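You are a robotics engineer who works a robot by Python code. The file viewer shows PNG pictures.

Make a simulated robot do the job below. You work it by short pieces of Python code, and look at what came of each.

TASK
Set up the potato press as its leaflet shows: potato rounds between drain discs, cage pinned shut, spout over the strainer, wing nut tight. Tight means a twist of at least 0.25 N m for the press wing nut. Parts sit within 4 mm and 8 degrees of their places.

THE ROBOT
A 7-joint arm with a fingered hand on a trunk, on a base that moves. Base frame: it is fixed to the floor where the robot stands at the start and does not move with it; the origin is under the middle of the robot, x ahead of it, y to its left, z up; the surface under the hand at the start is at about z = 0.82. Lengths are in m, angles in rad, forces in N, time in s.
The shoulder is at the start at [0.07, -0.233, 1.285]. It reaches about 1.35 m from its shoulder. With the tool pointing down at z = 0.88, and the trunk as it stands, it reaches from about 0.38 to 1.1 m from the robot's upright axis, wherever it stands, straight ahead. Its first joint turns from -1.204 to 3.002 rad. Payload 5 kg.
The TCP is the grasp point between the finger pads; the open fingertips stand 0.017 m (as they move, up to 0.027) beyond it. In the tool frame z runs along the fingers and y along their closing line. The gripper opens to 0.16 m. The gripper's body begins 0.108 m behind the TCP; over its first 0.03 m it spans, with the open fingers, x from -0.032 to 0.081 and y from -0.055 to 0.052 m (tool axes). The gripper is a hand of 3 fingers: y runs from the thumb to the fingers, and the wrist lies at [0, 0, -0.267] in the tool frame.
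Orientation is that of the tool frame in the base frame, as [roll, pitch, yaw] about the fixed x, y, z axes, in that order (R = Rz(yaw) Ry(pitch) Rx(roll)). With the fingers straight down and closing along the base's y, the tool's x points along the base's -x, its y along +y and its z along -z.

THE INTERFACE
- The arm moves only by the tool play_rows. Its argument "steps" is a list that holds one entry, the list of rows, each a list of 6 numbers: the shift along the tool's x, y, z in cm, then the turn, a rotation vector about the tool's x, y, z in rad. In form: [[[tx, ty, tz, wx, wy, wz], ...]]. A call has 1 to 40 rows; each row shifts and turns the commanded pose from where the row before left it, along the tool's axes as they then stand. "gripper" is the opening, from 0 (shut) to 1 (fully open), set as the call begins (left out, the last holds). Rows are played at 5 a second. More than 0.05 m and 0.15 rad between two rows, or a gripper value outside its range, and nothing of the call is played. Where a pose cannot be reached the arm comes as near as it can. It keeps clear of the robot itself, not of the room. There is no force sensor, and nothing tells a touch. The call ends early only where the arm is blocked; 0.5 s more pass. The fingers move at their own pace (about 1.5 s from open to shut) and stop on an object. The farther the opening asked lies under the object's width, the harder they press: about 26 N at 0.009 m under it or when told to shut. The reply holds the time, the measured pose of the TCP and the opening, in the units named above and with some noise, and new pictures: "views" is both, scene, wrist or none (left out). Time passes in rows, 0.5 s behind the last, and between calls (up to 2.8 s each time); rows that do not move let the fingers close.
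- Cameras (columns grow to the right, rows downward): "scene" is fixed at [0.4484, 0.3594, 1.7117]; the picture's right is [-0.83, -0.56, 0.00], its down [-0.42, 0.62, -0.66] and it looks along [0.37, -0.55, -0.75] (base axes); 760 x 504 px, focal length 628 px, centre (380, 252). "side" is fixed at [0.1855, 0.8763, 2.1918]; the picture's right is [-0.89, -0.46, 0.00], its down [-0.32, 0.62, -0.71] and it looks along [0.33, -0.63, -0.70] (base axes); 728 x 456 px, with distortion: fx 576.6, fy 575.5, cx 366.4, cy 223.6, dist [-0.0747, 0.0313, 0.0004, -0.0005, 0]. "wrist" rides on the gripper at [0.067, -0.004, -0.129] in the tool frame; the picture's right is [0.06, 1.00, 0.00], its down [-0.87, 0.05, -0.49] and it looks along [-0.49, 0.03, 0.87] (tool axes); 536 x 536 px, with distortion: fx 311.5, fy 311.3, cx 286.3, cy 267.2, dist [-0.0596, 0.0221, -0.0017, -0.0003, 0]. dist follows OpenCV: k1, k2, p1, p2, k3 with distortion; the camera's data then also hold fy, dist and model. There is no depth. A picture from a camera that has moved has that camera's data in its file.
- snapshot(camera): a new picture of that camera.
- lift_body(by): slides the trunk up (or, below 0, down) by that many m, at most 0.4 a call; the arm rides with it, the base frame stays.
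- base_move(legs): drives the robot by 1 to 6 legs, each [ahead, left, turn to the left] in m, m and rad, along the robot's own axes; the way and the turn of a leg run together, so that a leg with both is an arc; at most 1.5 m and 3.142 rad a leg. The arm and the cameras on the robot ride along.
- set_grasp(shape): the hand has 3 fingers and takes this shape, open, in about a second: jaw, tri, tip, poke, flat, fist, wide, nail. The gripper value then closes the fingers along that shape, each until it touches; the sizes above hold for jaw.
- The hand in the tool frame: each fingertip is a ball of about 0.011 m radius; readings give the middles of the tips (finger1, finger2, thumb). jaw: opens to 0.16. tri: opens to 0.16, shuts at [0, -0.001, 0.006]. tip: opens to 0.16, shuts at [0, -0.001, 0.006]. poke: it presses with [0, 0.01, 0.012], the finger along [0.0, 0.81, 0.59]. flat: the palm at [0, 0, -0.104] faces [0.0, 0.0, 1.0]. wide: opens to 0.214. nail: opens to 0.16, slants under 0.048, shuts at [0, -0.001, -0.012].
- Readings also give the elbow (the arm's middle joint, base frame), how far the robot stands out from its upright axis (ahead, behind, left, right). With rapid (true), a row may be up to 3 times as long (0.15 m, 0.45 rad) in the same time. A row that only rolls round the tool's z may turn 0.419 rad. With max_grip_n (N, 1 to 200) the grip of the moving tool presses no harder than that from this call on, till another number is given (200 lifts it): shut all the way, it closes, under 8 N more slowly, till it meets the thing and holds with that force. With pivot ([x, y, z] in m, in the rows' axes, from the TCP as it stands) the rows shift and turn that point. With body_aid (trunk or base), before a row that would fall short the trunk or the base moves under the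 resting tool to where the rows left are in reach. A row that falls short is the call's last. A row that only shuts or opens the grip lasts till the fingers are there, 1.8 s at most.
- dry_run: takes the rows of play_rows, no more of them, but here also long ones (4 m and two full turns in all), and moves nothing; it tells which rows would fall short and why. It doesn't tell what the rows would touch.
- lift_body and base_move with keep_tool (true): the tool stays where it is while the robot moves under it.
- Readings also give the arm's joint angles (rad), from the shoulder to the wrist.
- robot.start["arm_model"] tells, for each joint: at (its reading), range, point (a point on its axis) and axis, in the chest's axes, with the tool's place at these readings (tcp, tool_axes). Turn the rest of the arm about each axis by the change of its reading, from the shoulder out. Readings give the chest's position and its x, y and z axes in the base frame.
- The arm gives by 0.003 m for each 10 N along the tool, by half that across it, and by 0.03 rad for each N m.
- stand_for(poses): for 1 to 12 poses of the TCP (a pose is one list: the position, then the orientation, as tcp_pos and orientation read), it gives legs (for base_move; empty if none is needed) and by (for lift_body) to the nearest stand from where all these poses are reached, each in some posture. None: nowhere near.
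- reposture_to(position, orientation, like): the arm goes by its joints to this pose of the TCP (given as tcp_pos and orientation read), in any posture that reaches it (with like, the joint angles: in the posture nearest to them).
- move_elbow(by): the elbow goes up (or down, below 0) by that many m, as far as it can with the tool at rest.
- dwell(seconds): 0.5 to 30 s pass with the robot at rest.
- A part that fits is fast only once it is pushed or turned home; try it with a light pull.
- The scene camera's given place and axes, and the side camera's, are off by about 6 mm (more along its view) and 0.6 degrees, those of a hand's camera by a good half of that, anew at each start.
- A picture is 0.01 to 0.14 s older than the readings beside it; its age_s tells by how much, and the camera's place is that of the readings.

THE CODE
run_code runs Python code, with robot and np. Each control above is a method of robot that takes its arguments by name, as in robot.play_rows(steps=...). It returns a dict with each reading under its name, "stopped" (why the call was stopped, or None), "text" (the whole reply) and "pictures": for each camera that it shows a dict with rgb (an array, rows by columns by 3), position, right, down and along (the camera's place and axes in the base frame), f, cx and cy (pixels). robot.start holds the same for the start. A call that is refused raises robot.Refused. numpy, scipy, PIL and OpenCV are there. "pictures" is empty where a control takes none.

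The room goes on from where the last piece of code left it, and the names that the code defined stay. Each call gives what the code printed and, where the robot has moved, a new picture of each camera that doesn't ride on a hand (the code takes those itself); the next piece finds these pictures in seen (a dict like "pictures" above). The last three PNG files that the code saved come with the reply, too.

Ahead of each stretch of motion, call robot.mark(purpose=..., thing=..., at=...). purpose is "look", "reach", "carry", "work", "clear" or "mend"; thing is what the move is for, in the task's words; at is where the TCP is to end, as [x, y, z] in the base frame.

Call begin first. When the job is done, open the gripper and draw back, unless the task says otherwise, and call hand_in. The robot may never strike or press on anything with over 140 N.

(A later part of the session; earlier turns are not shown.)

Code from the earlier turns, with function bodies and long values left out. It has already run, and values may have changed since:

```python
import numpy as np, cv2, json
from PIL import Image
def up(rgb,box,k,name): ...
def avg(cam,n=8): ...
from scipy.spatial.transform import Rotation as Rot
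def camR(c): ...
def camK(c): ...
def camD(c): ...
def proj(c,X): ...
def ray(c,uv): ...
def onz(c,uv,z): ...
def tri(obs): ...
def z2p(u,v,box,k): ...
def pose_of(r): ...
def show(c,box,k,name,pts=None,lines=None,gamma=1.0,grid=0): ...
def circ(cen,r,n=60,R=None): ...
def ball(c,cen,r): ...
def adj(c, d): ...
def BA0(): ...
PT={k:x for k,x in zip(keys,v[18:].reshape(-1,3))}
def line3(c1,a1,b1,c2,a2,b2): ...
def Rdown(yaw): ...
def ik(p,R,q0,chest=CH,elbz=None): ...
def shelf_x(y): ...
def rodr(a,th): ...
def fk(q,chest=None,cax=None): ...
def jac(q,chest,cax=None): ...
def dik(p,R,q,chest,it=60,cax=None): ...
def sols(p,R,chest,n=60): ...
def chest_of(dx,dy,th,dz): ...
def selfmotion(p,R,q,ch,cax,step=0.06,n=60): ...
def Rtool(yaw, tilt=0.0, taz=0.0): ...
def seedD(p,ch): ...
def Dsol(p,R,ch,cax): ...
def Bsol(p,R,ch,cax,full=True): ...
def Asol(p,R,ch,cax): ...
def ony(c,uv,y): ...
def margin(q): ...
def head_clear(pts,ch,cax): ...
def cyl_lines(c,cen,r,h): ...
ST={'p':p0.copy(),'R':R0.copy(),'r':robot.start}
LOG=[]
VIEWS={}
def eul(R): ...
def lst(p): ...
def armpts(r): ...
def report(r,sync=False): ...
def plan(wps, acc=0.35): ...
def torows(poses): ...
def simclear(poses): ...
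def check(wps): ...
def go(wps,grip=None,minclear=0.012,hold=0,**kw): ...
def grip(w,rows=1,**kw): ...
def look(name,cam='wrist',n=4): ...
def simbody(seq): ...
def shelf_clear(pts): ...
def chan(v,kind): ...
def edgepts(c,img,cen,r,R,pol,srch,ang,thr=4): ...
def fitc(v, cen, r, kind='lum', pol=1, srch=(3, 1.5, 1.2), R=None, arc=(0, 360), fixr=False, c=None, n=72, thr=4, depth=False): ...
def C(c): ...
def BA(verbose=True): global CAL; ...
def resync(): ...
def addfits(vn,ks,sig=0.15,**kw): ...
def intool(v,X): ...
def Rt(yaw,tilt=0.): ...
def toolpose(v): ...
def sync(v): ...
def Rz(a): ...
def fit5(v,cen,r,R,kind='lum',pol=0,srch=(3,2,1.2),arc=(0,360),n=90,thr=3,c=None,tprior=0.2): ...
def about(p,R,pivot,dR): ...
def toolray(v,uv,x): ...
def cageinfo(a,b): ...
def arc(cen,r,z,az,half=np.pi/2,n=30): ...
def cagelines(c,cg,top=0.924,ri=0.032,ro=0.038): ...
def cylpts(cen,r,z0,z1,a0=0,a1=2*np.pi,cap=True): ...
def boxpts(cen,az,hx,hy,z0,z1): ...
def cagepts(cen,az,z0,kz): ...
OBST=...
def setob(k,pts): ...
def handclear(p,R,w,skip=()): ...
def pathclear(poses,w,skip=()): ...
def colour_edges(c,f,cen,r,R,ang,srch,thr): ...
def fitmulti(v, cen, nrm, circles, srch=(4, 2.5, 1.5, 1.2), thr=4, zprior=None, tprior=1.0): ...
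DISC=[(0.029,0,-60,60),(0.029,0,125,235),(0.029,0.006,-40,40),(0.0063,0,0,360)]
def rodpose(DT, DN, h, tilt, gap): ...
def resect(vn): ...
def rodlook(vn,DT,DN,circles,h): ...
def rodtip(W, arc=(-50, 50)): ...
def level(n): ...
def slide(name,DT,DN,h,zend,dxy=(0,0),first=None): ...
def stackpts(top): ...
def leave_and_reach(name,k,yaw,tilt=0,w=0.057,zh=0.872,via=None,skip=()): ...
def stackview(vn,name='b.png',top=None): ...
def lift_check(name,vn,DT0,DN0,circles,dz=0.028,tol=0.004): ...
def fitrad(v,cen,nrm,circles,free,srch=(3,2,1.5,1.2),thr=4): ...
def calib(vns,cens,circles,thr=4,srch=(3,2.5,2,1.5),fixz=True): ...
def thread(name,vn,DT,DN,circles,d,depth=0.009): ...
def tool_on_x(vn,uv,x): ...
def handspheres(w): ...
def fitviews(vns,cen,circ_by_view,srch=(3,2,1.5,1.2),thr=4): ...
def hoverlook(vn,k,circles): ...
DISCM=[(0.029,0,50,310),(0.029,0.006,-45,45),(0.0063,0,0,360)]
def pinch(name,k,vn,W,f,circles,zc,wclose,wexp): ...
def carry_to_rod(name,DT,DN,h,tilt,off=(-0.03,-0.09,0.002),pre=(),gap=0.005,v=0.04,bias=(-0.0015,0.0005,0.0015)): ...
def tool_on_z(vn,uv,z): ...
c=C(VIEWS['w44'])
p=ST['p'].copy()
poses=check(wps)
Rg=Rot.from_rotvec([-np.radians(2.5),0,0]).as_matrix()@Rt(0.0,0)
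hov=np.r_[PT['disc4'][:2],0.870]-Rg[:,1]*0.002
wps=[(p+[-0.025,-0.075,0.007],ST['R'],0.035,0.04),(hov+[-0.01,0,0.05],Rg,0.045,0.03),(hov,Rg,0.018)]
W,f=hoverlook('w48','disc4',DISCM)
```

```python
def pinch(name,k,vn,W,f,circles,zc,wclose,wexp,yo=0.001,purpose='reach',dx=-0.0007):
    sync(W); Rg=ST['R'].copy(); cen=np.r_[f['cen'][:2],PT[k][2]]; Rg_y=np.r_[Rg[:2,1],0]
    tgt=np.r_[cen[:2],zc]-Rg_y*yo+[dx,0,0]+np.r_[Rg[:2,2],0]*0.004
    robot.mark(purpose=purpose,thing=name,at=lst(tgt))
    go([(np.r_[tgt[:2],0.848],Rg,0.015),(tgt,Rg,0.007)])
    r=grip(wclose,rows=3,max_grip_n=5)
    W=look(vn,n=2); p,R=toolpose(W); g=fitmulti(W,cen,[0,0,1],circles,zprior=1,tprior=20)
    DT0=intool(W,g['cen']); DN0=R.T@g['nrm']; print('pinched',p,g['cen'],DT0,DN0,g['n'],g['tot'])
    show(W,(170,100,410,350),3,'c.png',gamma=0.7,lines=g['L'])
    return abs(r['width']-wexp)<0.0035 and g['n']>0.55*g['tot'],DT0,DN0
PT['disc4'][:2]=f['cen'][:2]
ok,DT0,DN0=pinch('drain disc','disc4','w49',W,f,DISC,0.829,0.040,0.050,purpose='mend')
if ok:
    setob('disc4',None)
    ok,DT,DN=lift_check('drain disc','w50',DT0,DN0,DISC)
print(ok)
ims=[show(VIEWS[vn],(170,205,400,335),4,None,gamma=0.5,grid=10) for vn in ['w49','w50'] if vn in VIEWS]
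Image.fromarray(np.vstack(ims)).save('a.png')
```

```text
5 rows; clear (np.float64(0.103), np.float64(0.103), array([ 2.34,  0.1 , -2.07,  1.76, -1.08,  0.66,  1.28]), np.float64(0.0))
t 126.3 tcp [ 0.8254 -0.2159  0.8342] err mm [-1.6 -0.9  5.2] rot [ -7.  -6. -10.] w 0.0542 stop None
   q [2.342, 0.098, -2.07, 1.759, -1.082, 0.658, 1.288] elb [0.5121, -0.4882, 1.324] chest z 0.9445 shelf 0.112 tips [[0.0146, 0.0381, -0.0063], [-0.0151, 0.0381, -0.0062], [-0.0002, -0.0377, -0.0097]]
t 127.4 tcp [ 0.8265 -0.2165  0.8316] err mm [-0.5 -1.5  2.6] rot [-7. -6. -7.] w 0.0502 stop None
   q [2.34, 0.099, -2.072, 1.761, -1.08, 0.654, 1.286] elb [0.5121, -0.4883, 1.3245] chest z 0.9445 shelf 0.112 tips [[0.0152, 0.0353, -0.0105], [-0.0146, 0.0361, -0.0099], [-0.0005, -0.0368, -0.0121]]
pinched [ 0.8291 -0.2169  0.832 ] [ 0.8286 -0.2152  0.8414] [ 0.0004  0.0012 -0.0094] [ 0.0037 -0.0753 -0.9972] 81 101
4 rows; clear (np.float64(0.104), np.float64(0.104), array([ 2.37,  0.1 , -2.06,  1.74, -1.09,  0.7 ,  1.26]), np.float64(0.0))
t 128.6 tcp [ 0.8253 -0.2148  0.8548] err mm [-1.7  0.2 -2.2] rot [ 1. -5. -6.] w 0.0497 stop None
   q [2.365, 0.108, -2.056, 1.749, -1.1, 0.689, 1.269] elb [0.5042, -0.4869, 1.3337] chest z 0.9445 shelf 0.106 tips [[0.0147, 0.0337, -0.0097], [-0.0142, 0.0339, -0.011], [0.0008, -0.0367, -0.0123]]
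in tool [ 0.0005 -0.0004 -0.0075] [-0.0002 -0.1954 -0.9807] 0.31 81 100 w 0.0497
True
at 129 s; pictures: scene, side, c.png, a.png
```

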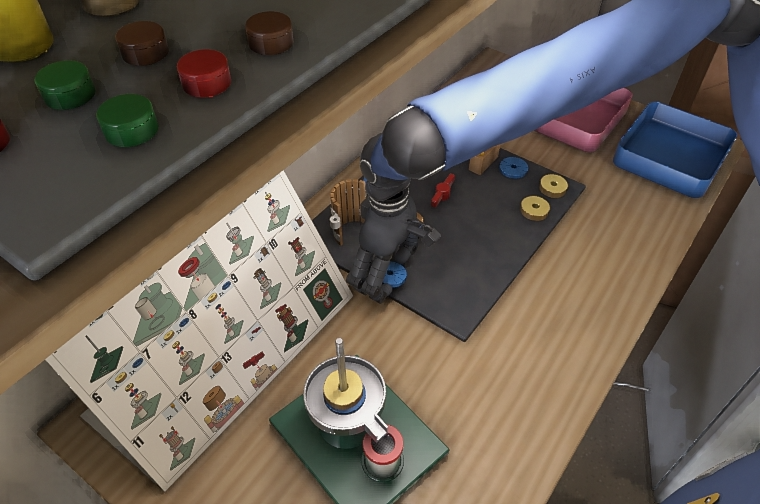

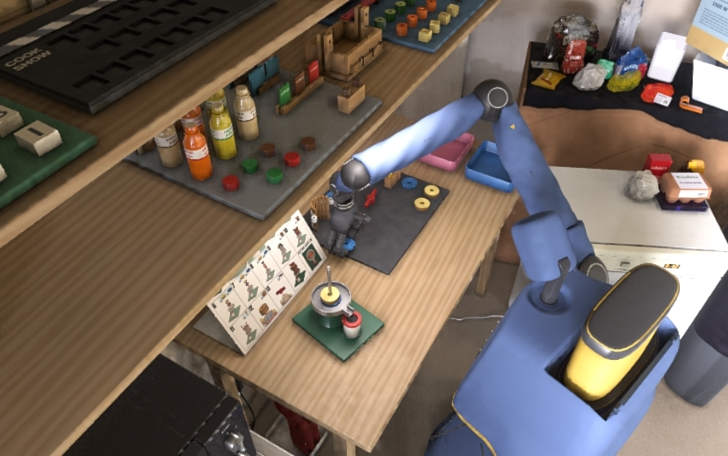

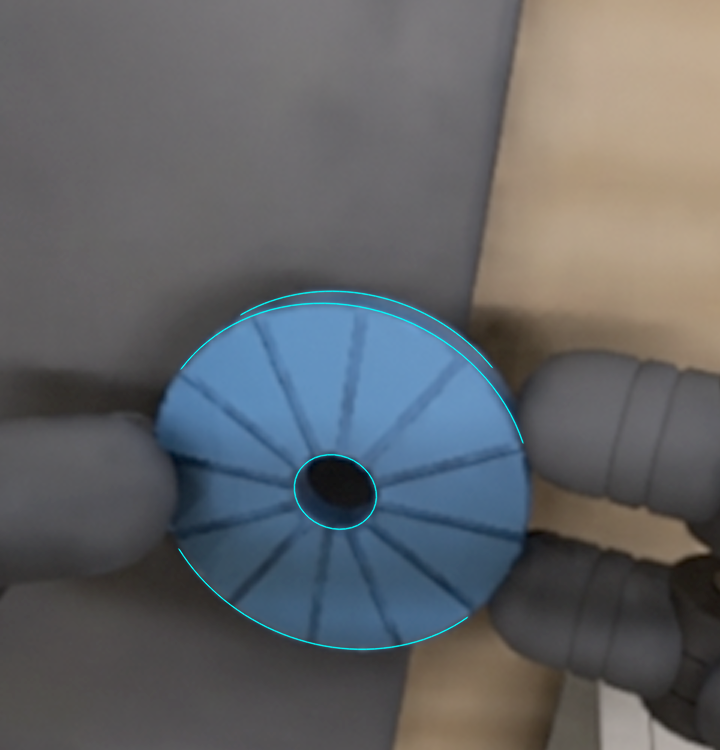

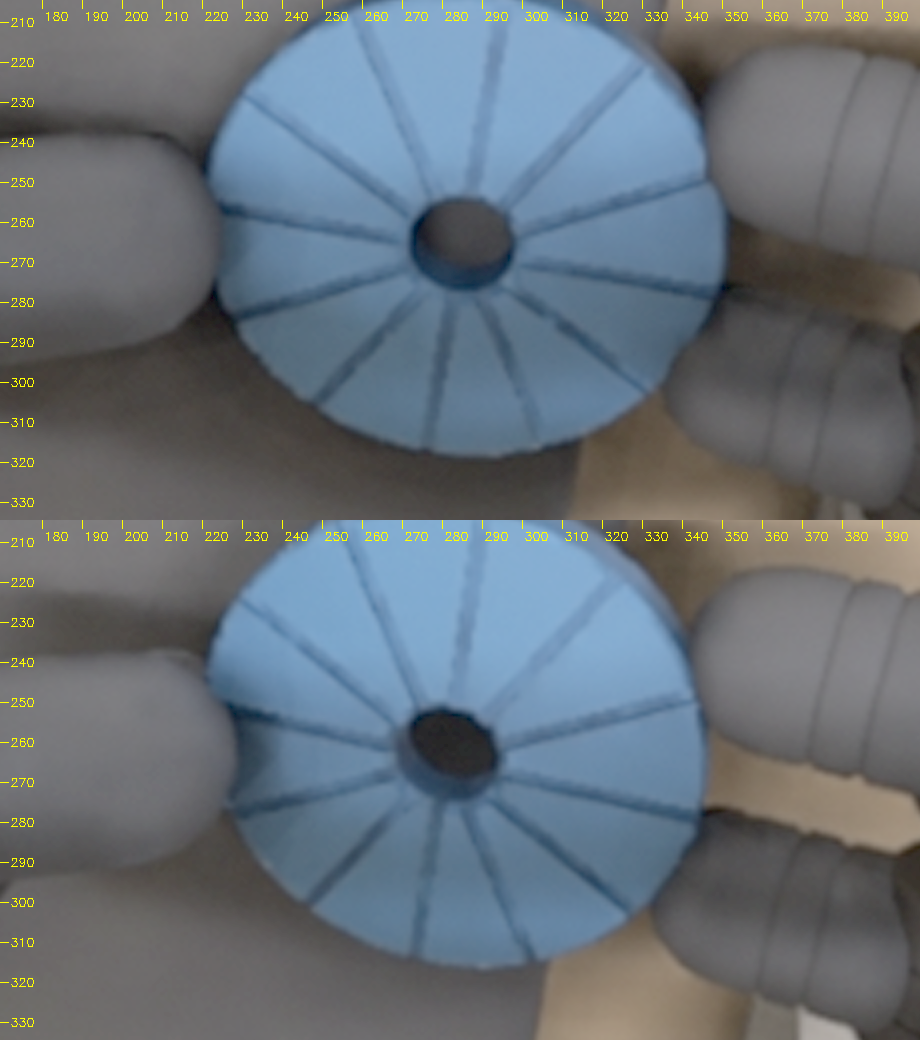

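```python
W=look('w51',n=6); p,R=toolpose(W)
DISC2=[(0.029,0,-55,55),(0.029,0,125,240),(0.029,0.006,-20,60),(0.0063,0,0,360),(0.0063,0.006,150,230)]
for vn in ['w32','w33','w34','w35','w45','w46','w49','w50','w51']:
    V=VIEWS[vn]; p,R=toolpose(V)
    d0,n0=(np.array([0.0005,-0.0004,-0.0075]),np.array([0,-0.19,-0.98])) if vn in('w50','w51') else (np.array([0.0003,0.0013,-0.006]),np.array([0,0,-1.]))
    if vn=='w49': d0=np.array([0.0004,0.0012,-0.009])
    f=fitmulti(V,p+R@d0,R@n0,DISC if vn in('w34','w35') else DISC2,zprior=0.1,tprior=5); D=intool(V,f['cen']); N=R.T@f['nrm']
    edge=lambda a:(lambda e:(D+e*0.029))((lambda e:(e-N*(e@N))/np.linalg.norm(e-N*(e@N)))(np.array([np.sin(a),np.cos(a),0])))
    print(vn,D.round(4),N.round(3),f['rms'],f['n'],f['tot'],'thumb edge',edge(np.pi)[1:].round(4),'f1',edge(0.42)[2].round(4),'f2',edge(-0.42)[2].round(4))
show(W,(195,185,385,335),6,'a.png',gamma=0.5,grid=10)
S=look('s51','scene',8); D_=look('d51','side',8)
Image.fromarray(np.hstack([show(S,(350,235,430,305),9,None,gamma=0.6,lines=[proj(C(S),circ(f['cen'],0.029,np.c_[np.cross([0,1,0],f['nrm'])/np.linalg.norm(np.cross([0,1,0],f['nrm'])),np.cross(f['nrm'],np.cross([0,1,0],f['nrm'])/np.linalg.norm(np.cross([0,1,0],f['nrm']))),f['nrm']]))]),show(S,(350,235,430,305),9,None,gamma=0.6)])).save('b.png')
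```

```text
w32 [ 0.0005  0.0018 -0.0064] [-0.035  0.05  -0.998] 0.28 80 101 thumb edge [-0.0272 -0.0078] f1 -0.0055 f2 -0.0046
w33 [-0.0002  0.0017 -0.0048] [-0.004  0.059 -0.998] 0.21 79 91 thumb edge [-0.0273 -0.0065] f1 -0.0032 f2 -0.0031
w34 [-0.0002  0.0016 -0.0048] [-0.007  0.055 -0.998] 0.19 71 88 thumb edge [-0.0273 -0.0064] f1 -0.0034 f2 -0.0032
w35 [ 0.0003  0.0024 -0.006 ] [-0.034  0.07  -0.997] 0.22 64 73 thumb edge [-0.0266 -0.008 ] f1 -0.0045 f2 -0.0037
w45 [ 0.0004  0.0011 -0.0046] [-0.051 -0.009 -0.999] 0.21 90 109 thumb edge [-0.0279 -0.0043] f1 -0.0054 f2 -0.0042
w46 [ 0.0007  0.0012 -0.006 ] [-0.076  0.03  -0.997] 0.27 87 108 thumb edge [-0.0278 -0.0069] f1 -0.0061 f2 -0.0043
w49 [ 0.0003  0.0012 -0.0091] [ 0.009 -0.077 -0.997] 0.28 87 106 thumb edge [-0.0277 -0.0068] f1 -0.011 f2 -0.0112
w50 [ 0.0003 -0.0005 -0.007 ] [ 0.008 -0.2   -0.98 ] 0.38 77 106 thumb edge [-0.0289 -0.0012] f1 -0.0122 f2 -0.0124
w51 [ 0.0003 -0.0005 -0.007 ] [ 0.008 -0.198 -0.98 ] 0.4 77 105 thumb edge [-0.029  -0.0012] f1 -0.0121 f2 -0.0123
Traceback (most recent call last):
  File "code90", line 13, in <module>
    Image.fromarray(np.hstack([show(S,(350,235,430,305),9,None,gamma=0.6,lines=[proj(C(S),circ(f['cen'],0.029,np.c_[np.cross([0,1,0],f['nrm'])/np.linalg.norm(np.cross([0,1,0],f['nrm'])),np.cross(f['nrm'],np.cross([0,1,0],f['nrm'])/np.linalg.norm(np.cross([0,1,0],f['nrm']))),f['nrm']]))]),show(S,(350,235,430,305),9,None,gamma=0.6)])).save('b.png')
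                                                                                          ~~~~^^^^^^^^^^^^^^^^^^^^^^^^^^^^^^^^^^^^^^^^^^^^^^^^^^^^^^^^^^^^^^^^^^^^^^^^^^^^^^^^^^^^^^^^^^^^^^^^^^^^^^^^^^^^^^^^^^^^^^^^^^^^^^^^^^^^^^^^^^^^^^^^^^^^^^^^^^^^^^^^^^^^^^^^^^^^^^^^^^^^^^^^^^^^^^^
  File "code4", line 29, in circ
    a=np.linspace(0,2*np.pi,n+1); P=np.c_[r*np.cos(a),r*np.sin(a),0*a]
TypeError: only integer scalar arrays can be converted to a scalar index
at 129 s; pictures: a.png
```

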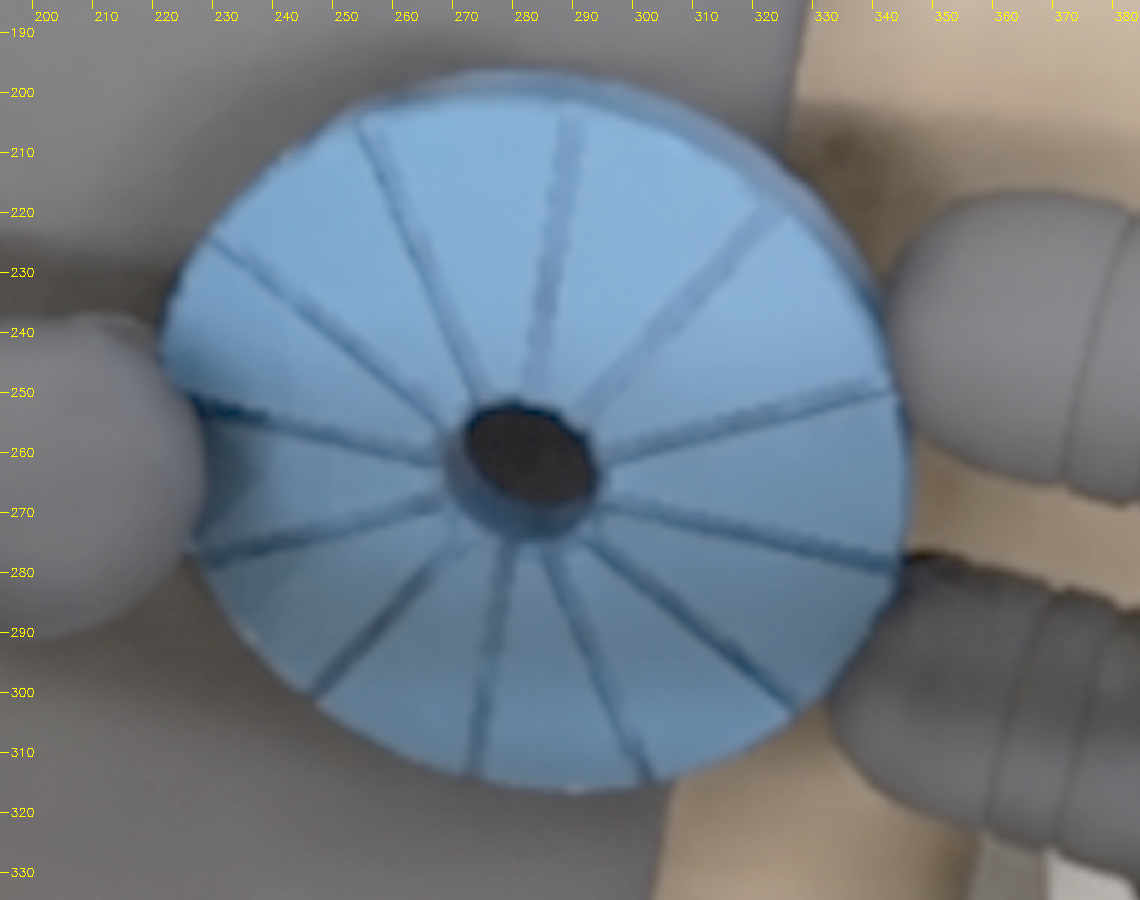

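```python
sync(VIEWS['w51']); p=ST['p'].copy(); Rg=Rt(0.0,0)
robot.mark(purpose='mend',thing='drain disc',at=lst(np.r_[p[:2],0.832]))
go([(np.r_[p[:2],0.841],Rg,0.008),(np.r_[p[:2],0.8318],Rg,0.003)],hold=2)
def ingrip(vn,d0,n0,circles=None,n=3):
    V=look(vn,n=n); p,R=toolpose(V); best=None
    for dd,nn in zip(d0,n0):
        f=fitmulti(V,p+R@np.array(dd),R@np.array(nn),circles or DISC2,zprior=0.1,tprior=5)
        if best is None or f['n']>best['n']: best=f
    f=best; D=intool(V,f['cen']); N=R.T@f['nrm']
    edge=lambda a:(lambda e:(D+e*0.029))((lambda e:(e-N*(e@N))/np.linalg.norm(e-N*(e@N)))(np.array([np.sin(a),np.cos(a),0])))
    print(vn,'tcp',p,D.round(4),N.round(3),f['rms'],f['n'],f['tot'],'thumb edge',edge(np.pi)[1:].round(4),'f1',edge(0.42)[2].round(4),'f2',edge(-0.42)[2].round(4))
    return D,N,f,show(V,(195,185,385,335),4,None,gamma=0.5,grid=10,lines=f['L'][:2])
D1,N1,f,im=ingrip('w52',[(0.0003,0,-0.009),(0.0003,0.001,-0.009)],[(0,-0.14,-0.99),(0,-0.08,-0.99)])
Image.fromarray(im).save('a.png')
```

```text
6 rows; clear (np.float64(0.11), np.float64(0.11), array([ 2.32,  0.14, -2.05,  1.77, -1.06,  0.66,  1.28]), np.float64(0.0))
t 130.3 tcp [ 0.8253 -0.216   0.8351] err mm [-0.6 -1.2  3.3] rot [-4. -2. -6.] w 0.0492 stop None
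   q [2.334, 0.131, -2.058, 1.768, -1.059, 0.661, 1.292] elb [0.5102, -0.5051, 1.3188] chest z 0.9449 shelf 0.116 tips [[0.0159, 0.0351, -0.0095], [-0.0146, 0.0346, -0.0115], [-0.0001, -0.0359, -0.0143]]
w52 tcp [ 0.8268 -0.2155  0.8353] [-0.      0.0005 -0.0074] [ 0.039 -0.159 -0.986] 0.38 78 102 thumb edge [-0.0282 -0.0028] f1 -0.0112 f2 -0.0121
at 130 s; pictures: scene, side, a.png
```

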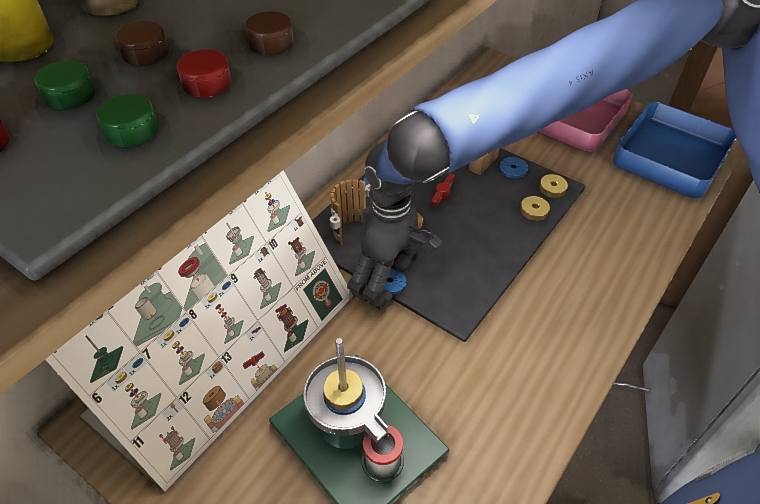

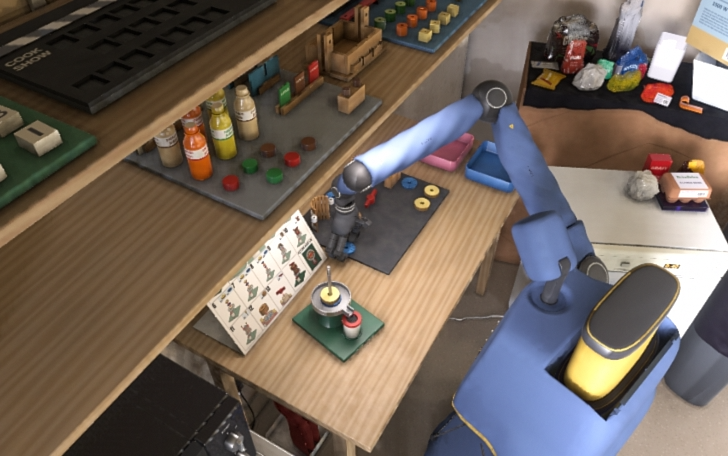

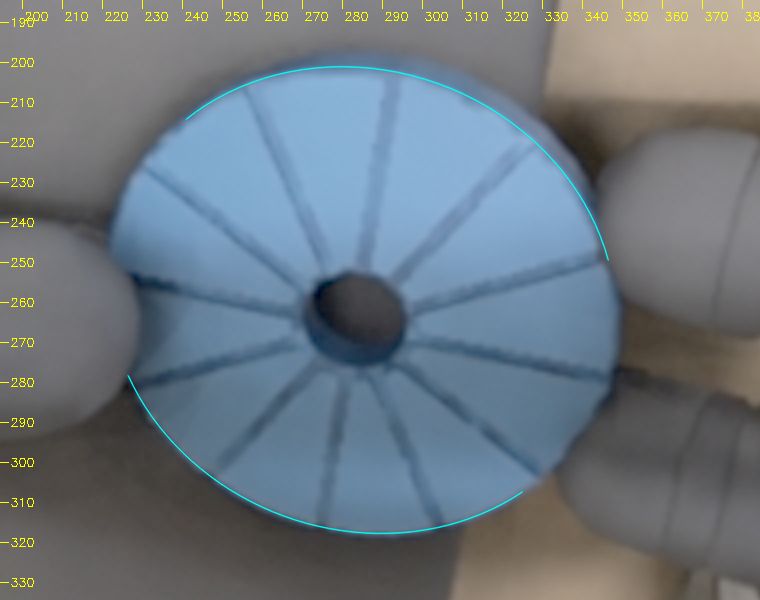

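```python
S=look('s52','scene',6); A=VIEWS['s37']['f32']; B=S['f32']
d=np.abs(cv2.GaussianBlur(A,(3,3),0)-cv2.GaussianBlur(B,(3,3),0)).sum(2)
Image.fromarray(np.clip(d*3,0,255).astype(np.uint8)).resize((1520,1008)).save('a.png')
V=VIEWS['w48']; P=OBST['leaflet']; P=P[P[:,1]<-0.15]; show(V,(0,60,536,460),2,'b.png',gamma=0.7,pts=proj(C(V),P[::3]))
```

```text
at 130 s; pictures: a.png, b.png
```

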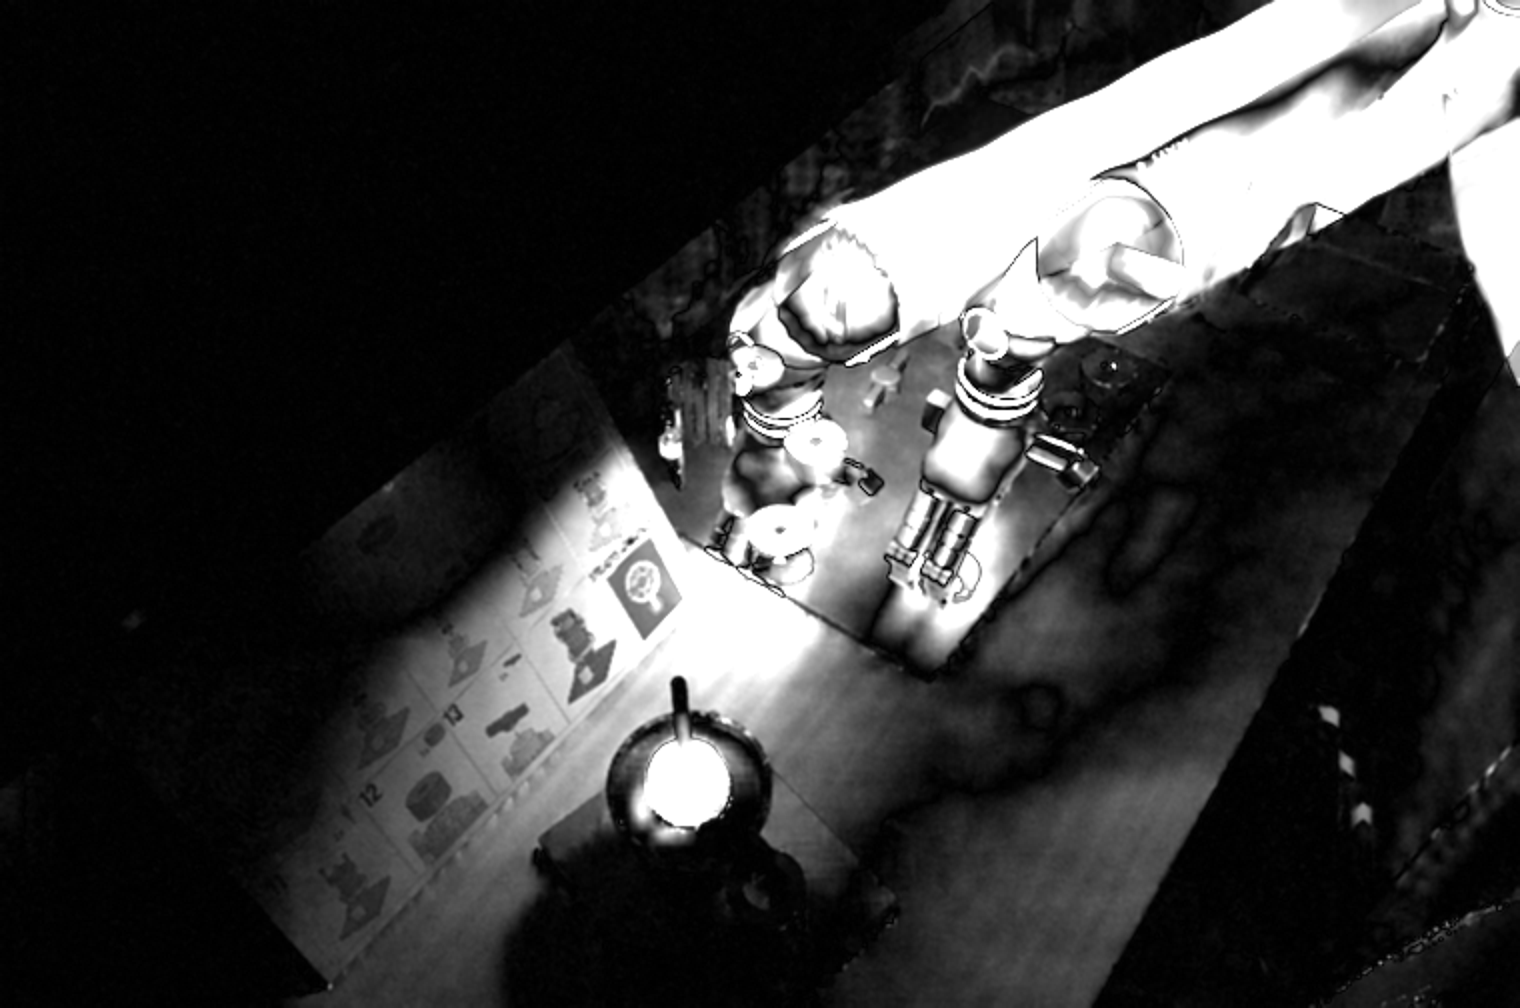

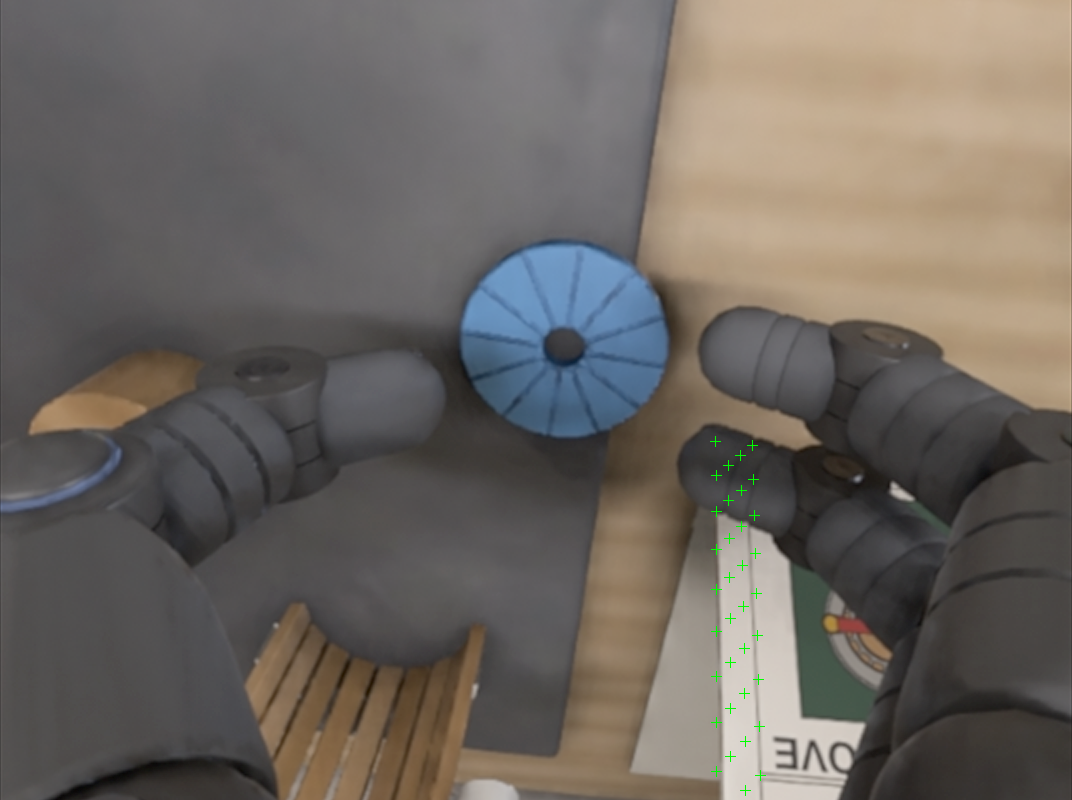

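```python
p=ST['p'].copy(); Rg=Rot.from_rotvec([-np.radians(1.2),0,0]).as_matrix()@Rt(0.0,0)
robot.mark(purpose='mend',thing='drain disc',at=lst(np.r_[p[:2],0.835]))
go([(np.r_[p[:2],0.835],Rg,0.002)],grip=0.057,hold=1,max_grip_n=20)
D1,N1,f,im=ingrip('w53',[(0.0003,0,-0.003),(0.0003,-0.002,-0.003),(0.0003,0.002,-0.003)],[(0,-0.02,-1)]*3); print(f['cen'],f['nrm'])
Image.fromarray(im).save('a.png')
```

```text
3 rows; clear (np.float64(0.115), np.float64(0.115), array([ 2.34,  0.12, -2.06,  1.76, -1.06,  0.67,  1.28]), np.float64(0.0))
t 131.6 tcp [ 0.8255 -0.2164  0.8356] err mm [-0.4 -1.6  0.6] rot [-5. -1.  2.] w 0.0566 stop None
   q [2.34, 0.117, -2.063, 1.765, -1.072, 0.665, 1.279] elb [0.5112, -0.4933, 1.3228] chest z 0.9449 shelf 0.113 tips [[0.0151, 0.0379, -0.0052], [-0.016, 0.0386, -0.0051], [0.0008, -0.0378, -0.0089]]
w53 tcp [ 0.8254 -0.2161  0.8355] [ 0.0004  0.0029 -0.0039] [ 0.    -0.024 -1.   ] 0.29 80 106 thumb edge [-0.0261 -0.0032] f1 -0.0046 f2 -0.0046
[ 0.8249 -0.2132  0.8394] [-0.0008  0.0022  1.    ]
at 132 s; pictures: scene, side, a.png
```

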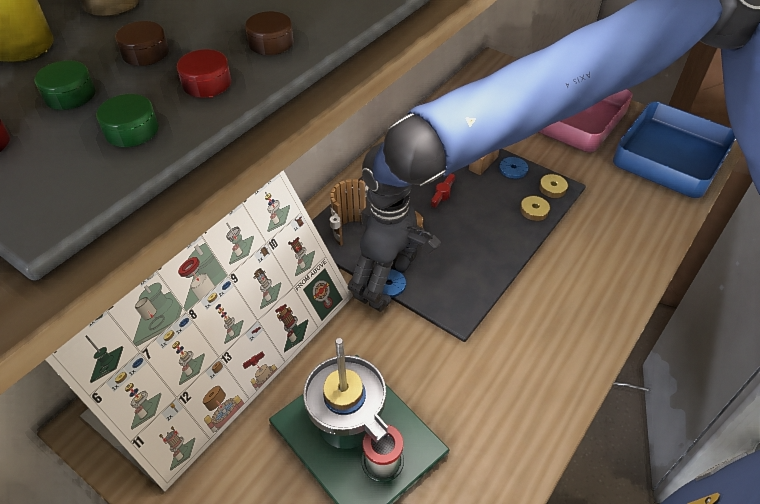

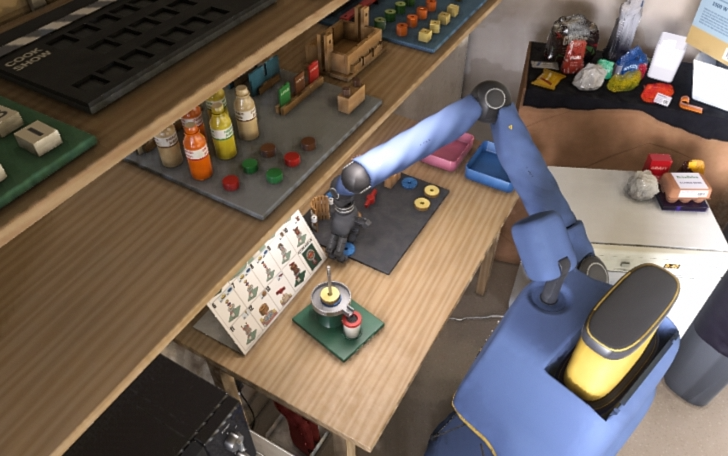

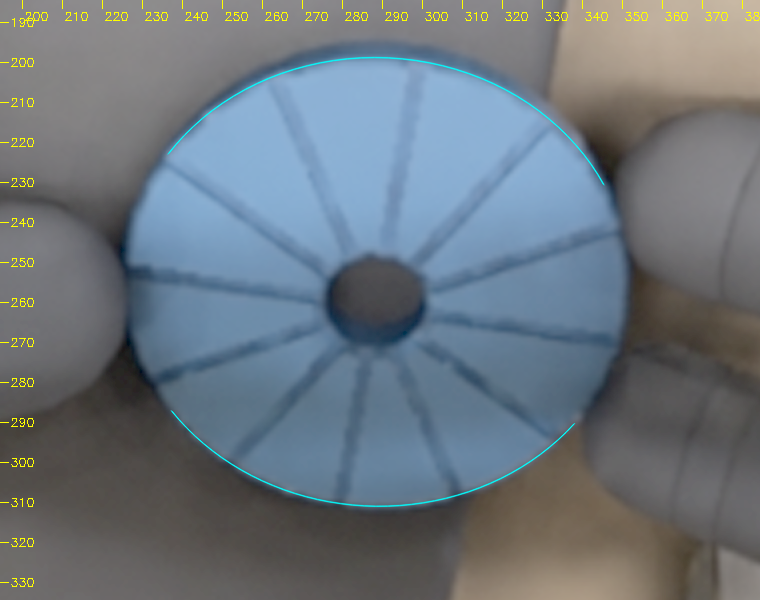

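```python
p=ST['p'].copy()
robot.mark(purpose='mend',thing='drain disc',at=lst(p+[0,0.001,-0.0035]))
go([(p+[0,0.001,-0.0035],ST['R'],0.0015)],grip=0.040,hold=3,max_grip_n=5)
D1,N1,f,im1=ingrip('w54',[(0.0003,0.0015,-0.007),(0.0003,0.003,-0.007)],[(0,-0.03,-1)]*2)
p=ST['p'].copy(); robot.mark(purpose='carry',thing='drain disc',at=lst(PT['rodtop']+[0,0,0.005]))
go([(p+[0,0,0.018],ST['R'],0.005)])
DT,DN,f,im2=ingrip('w55',[D1,D1+[0,-0.001,0.002]],[N1,N1+[0,-0.1,0]])
Image.fromarray(np.hstack([im1,im2])).save('a.png')
```

```text
3 rows; clear (np.float64(0.114), np.float64(0.114), array([ 2.33,  0.12, -2.06,  1.77, -1.06,  0.66,  1.29]), np.float64(0.0))
t 133.1 tcp [ 0.8257 -0.2158  0.8323] err mm [-0.2 -2.   0.8] rot [-5. -3.  2.] w 0.0483 stop None
   q [2.335, 0.117, -2.061, 1.765, -1.07, 0.66, 1.283] elb [0.512, -0.4982, 1.3218] chest z 0.9448 shelf 0.115 tips [[0.0154, 0.0342, -0.0117], [-0.0149, 0.0344, -0.0119], [-0.0004, -0.0375, -0.0106]]
w54 tcp [ 0.825  -0.2147  0.8335] [-0.0008  0.0008 -0.0061] [ 0.014 -0.023 -1.   ] 0.26 85 102 thumb edge [-0.0282 -0.0054] f1 -0.0065 f2 -0.0069
4 rows; clear (np.float64(0.109), np.float64(0.109), array([ 2.35,  0.12, -2.05,  1.75, -1.08,  0.69,  1.27]), np.float64(0.0))
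t 134.2 tcp [ 0.8251 -0.2144  0.8495] err mm [-0.8 -0.6  0. ] rot [-2. -2. -0.] w 0.0479 stop None
   q [2.351, 0.119, -2.053, 1.754, -1.084, 0.684, 1.271] elb [0.5044, -0.4945, 1.3273] chest z 0.9449 shelf 0.109 tips [[0.0144, 0.0331, -0.0107], [-0.0153, 0.0337, -0.0112], [-0.0002, -0.0354, -0.0112]]
w55 tcp [ 0.8253 -0.2146  0.8499] [-0.0005  0.0007 -0.0038] [-0.033 -0.025 -0.999] 0.29 79 103 thumb edge [-0.0283 -0.0031] f1 -0.0049 f2 -0.0041
at 134 s; pictures: scene, side, a.png
```

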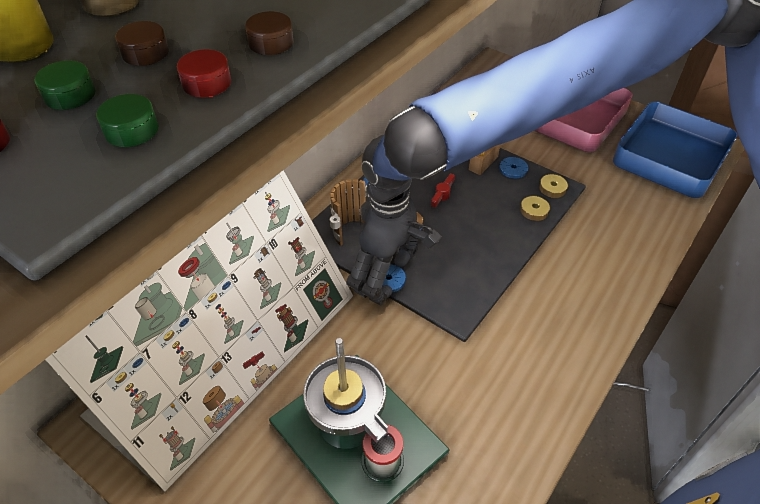

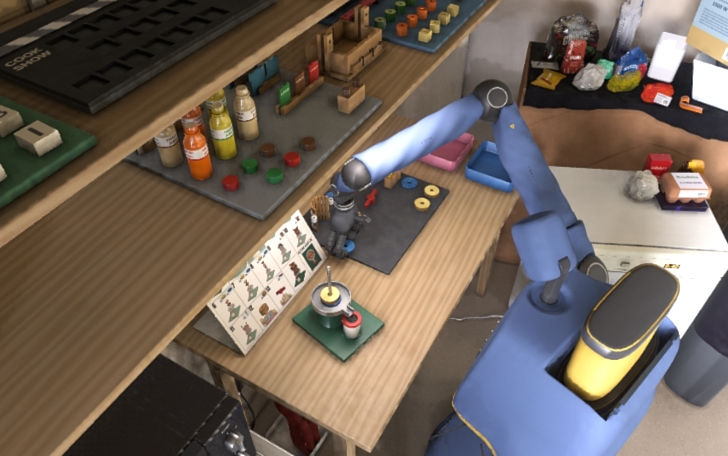

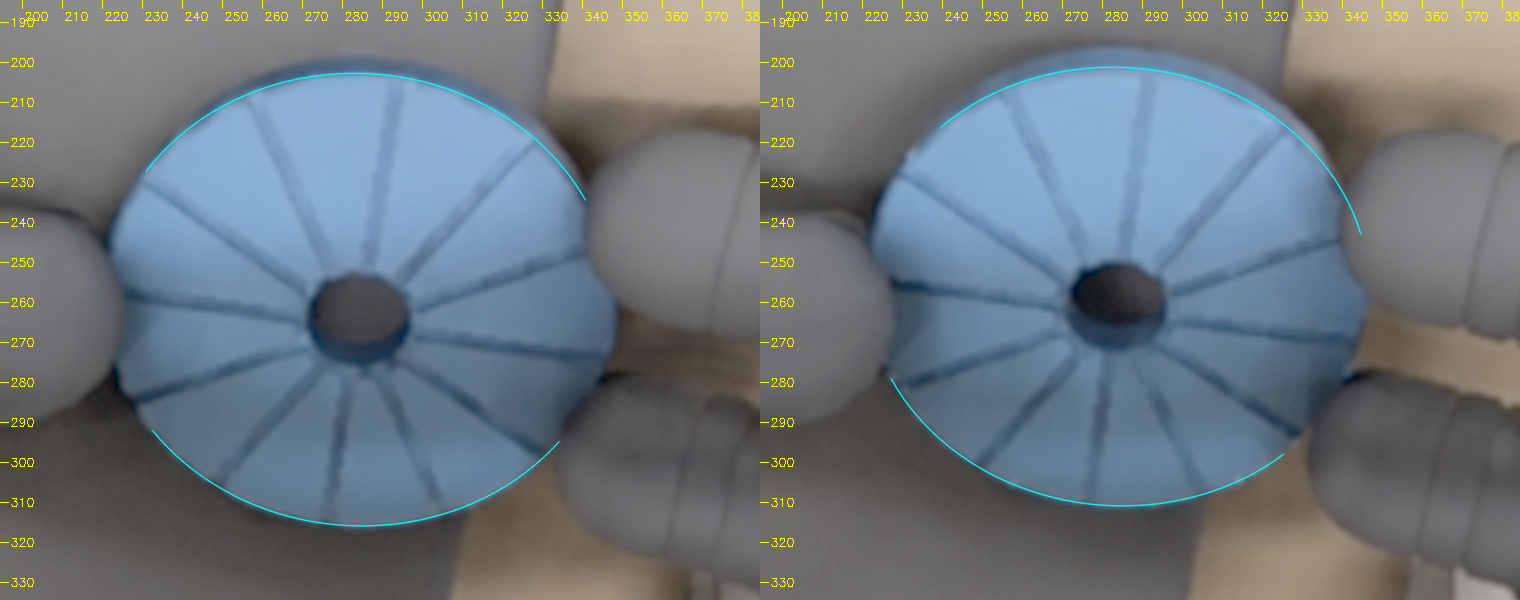

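```python
D2,N2,f,im=ingrip('w56',[DT],[DN])
assert np.linalg.norm(D2-DT)<0.001
sync(VIEWS['w56'])
carry_to_rod('drain disc',DT,DN,0.006,8,off=(-0.005,-0.07,0.002),pre=[(ST['p']+[-0.015,0.0,0.035],ST['R'],0.012,0.03)],v=0.03)
W,f,hb=rodlook('w57',DT,DN,DISC,0.006); tip=rodtip(W)
if tip is not None: print('d',((tip-hb)*1000).round(1))
```

```text
w56 tcp [ 0.8253 -0.2146  0.8499] [-0.0005  0.0007 -0.0039] [-0.031 -0.031 -0.999] 0.28 74 99 thumb edge [-0.0283 -0.003 ] f1 -0.0051 f2 -0.0043
hand (0.0351, 'leaflet', 0)
18 rows; clear (np.float64(0.031), np.float64(0.022), array([ 2.63, -0.13, -1.74,  1.57, -1.25,  0.91,  1.7 ]), np.float64(0.0))
t 138.1 tcp [0.7308 0.0352 1.0585] err mm [ 0.4 -0.9 -1.4] rot [4. 2. 4.] w 0.0479 stop None
   q [2.634, -0.136, -1.74, 1.573, -1.243, 0.913, 1.702] elb [0.4229, -0.3132, 1.4223] chest z 0.9447 shelf 0.033 tips [[0.0144, 0.0331, -0.0107], [-0.0153, 0.0337, -0.0112], [-0.0002, -0.0354, -0.0112]]
tool [0.7302 0.0364 1.0585] [-0.1  0.3 -1.4]
part [0.7311 0.0368 1.0611] [-0.1114  0.0214  0.9935] 0.16 82 88 in tool [-0.0011  0.0006 -0.0024] was [-0.0005  0.0007 -0.0038] 
underside - rod tip mm [-0.8  0.5  3.8]
strainer off [0.1 0.2 0. ] 61
tip off mm [-0.8  0.9  0. ] 18 0.13
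d [ 0.   0.4 -3.8]
at 138 s; pictures: scene, side, a.png, b.png
```

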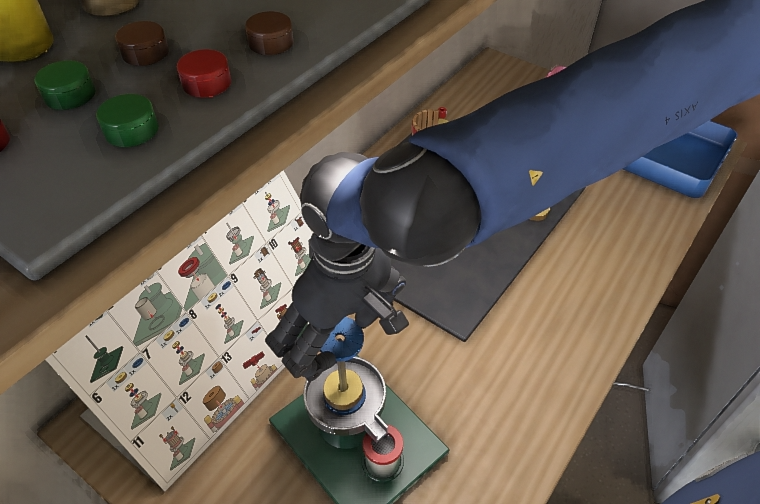

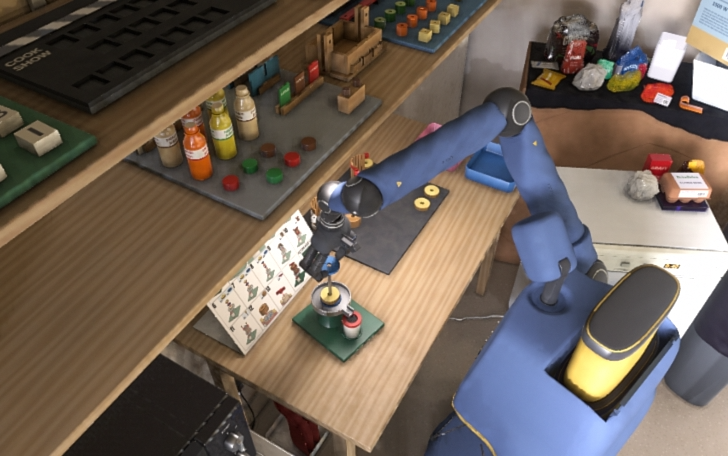

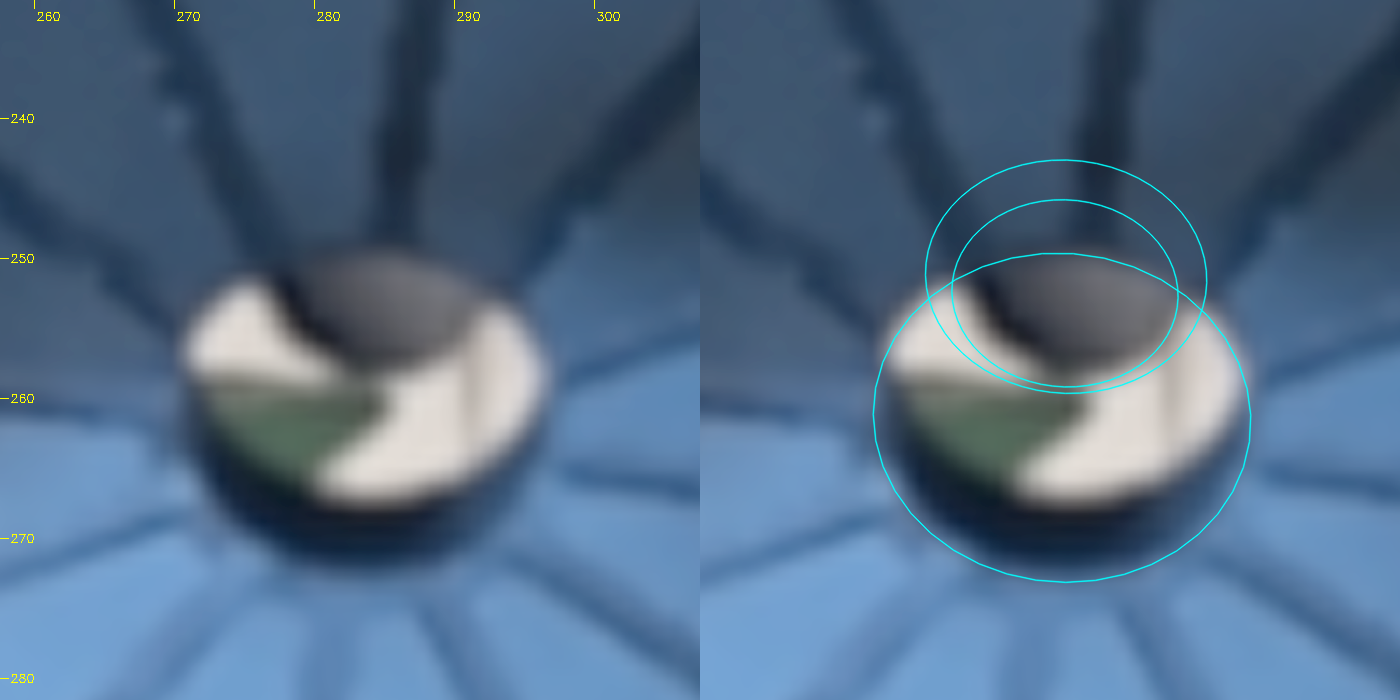

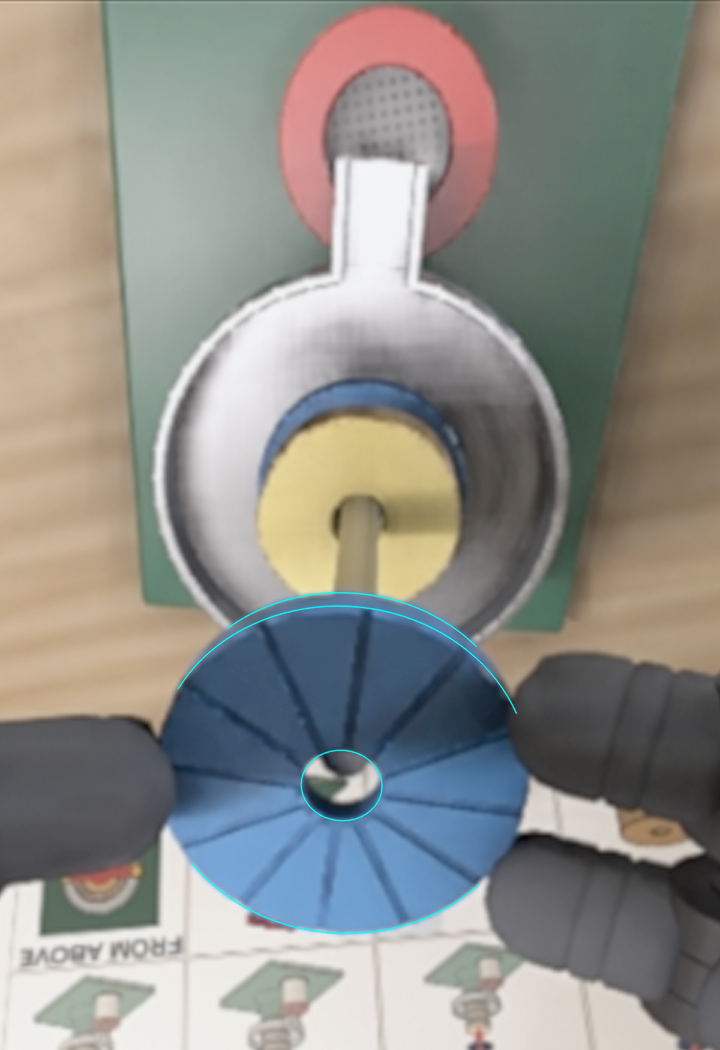

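```python
DT=np.array([-0.0007,0.0006,-0.0035]); DN=toolpose(W)[1].T@f['nrm']
ok,W,f=thread('drain disc','w58',DT,DN,DISC,[0.0004,0.0004,-0.0045],depth=0.007); print(ok)
def release(name,vn,top,w=0.066):
    robot.mark(purpose='clear',thing=name,at=lst(ST['p'])); grip(w,max_grip_n=20)
    W=look(vn,n=2); c=C(W); a=show(W,(190,110,390,350),3,None,gamma=0.7,lines=[proj(c,circ(np.r_[PT['rodbot'][:2],top],0.028))])
    S=look('s'+vn[1:],'scene',4); b=show(S,(300,325,400,445),6,None,gamma=0.7,lines=[proj(C(S),circ(np.r_[PT['rodbot'][:2],top],0.028))])
    Image.fromarray(np.hstack([a,b])).save('a.png'); return W
if ok:
    slide('drain disc',DT,DN,0.006,0.954,dxy=(0.001,0.0003))
    W=release('drain disc','w59',0.943)
```

```text
4 rows; clear (np.float64(0.034), np.float64(0.024), array([ 2.62, -0.13, -1.73,  1.59, -1.23,  0.89,  1.73]), np.float64(0.0))
t 139.2 tcp [0.7312 0.0352 1.0483] err mm [ 0.4 -1.3 -0.1] rot [-2. -2.  2.] w 0.0479 stop None
   q [2.623, -0.138, -1.738, 1.587, -1.239, 0.894, 1.714] elb [0.4302, -0.3132, 1.4201] chest z 0.9447 shelf 0.039 tips [[0.0144, 0.0331, -0.0107], [-0.0153, 0.0337, -0.0112], [-0.0002, -0.0354, -0.0112]]
in tool [-0.0009  0.0006 -0.0029] [-0.0309 -0.0343 -0.9989] 63 85 cmd err [ 1.1 -0.7  0.1] cen [0.7325 0.0363 1.0514]
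True
9 rows; clear (np.float64(0.04), np.float64(0.03), array([ 2.47, -0.14, -1.74,  1.65, -1.18,  0.84,  1.8 ]), np.float64(0.0))
t 141.3 tcp [0.7329 0.0374 0.9539] err mm [ 1.2  0.6 -0.1] rot [-0.  1.  1.] w 0.0467 stop None
   q [2.473, -0.147, -1.74, 1.644, -1.194, 0.843, 1.789] elb [0.4929, -0.3292, 1.3725] chest z 0.9442 shelf 0.083 tips [[0.0146, 0.0318, -0.0125], [-0.0149, 0.0335, -0.0107], [-0.0002, -0.0354, -0.0112]]
t 142.8 tcp [0.7328 0.0376 0.9543] err mm [1.1 0.8 0.3] rot [-0.  1.  1.] w 0.0656 stop None
   q [2.473, -0.147, -1.74, 1.644, -1.194, 0.843, 1.789] elb [0.4929, -0.3292, 1.3725] chest z 0.9442 shelf 0.082 tips [[0.0156, 0.0438, 0.0017], [-0.0153, 0.0443, 0.002], [0.0002, -0.0438, -0.0004]]
at 143 s; pictures: scene, side, c.png, a.png
```

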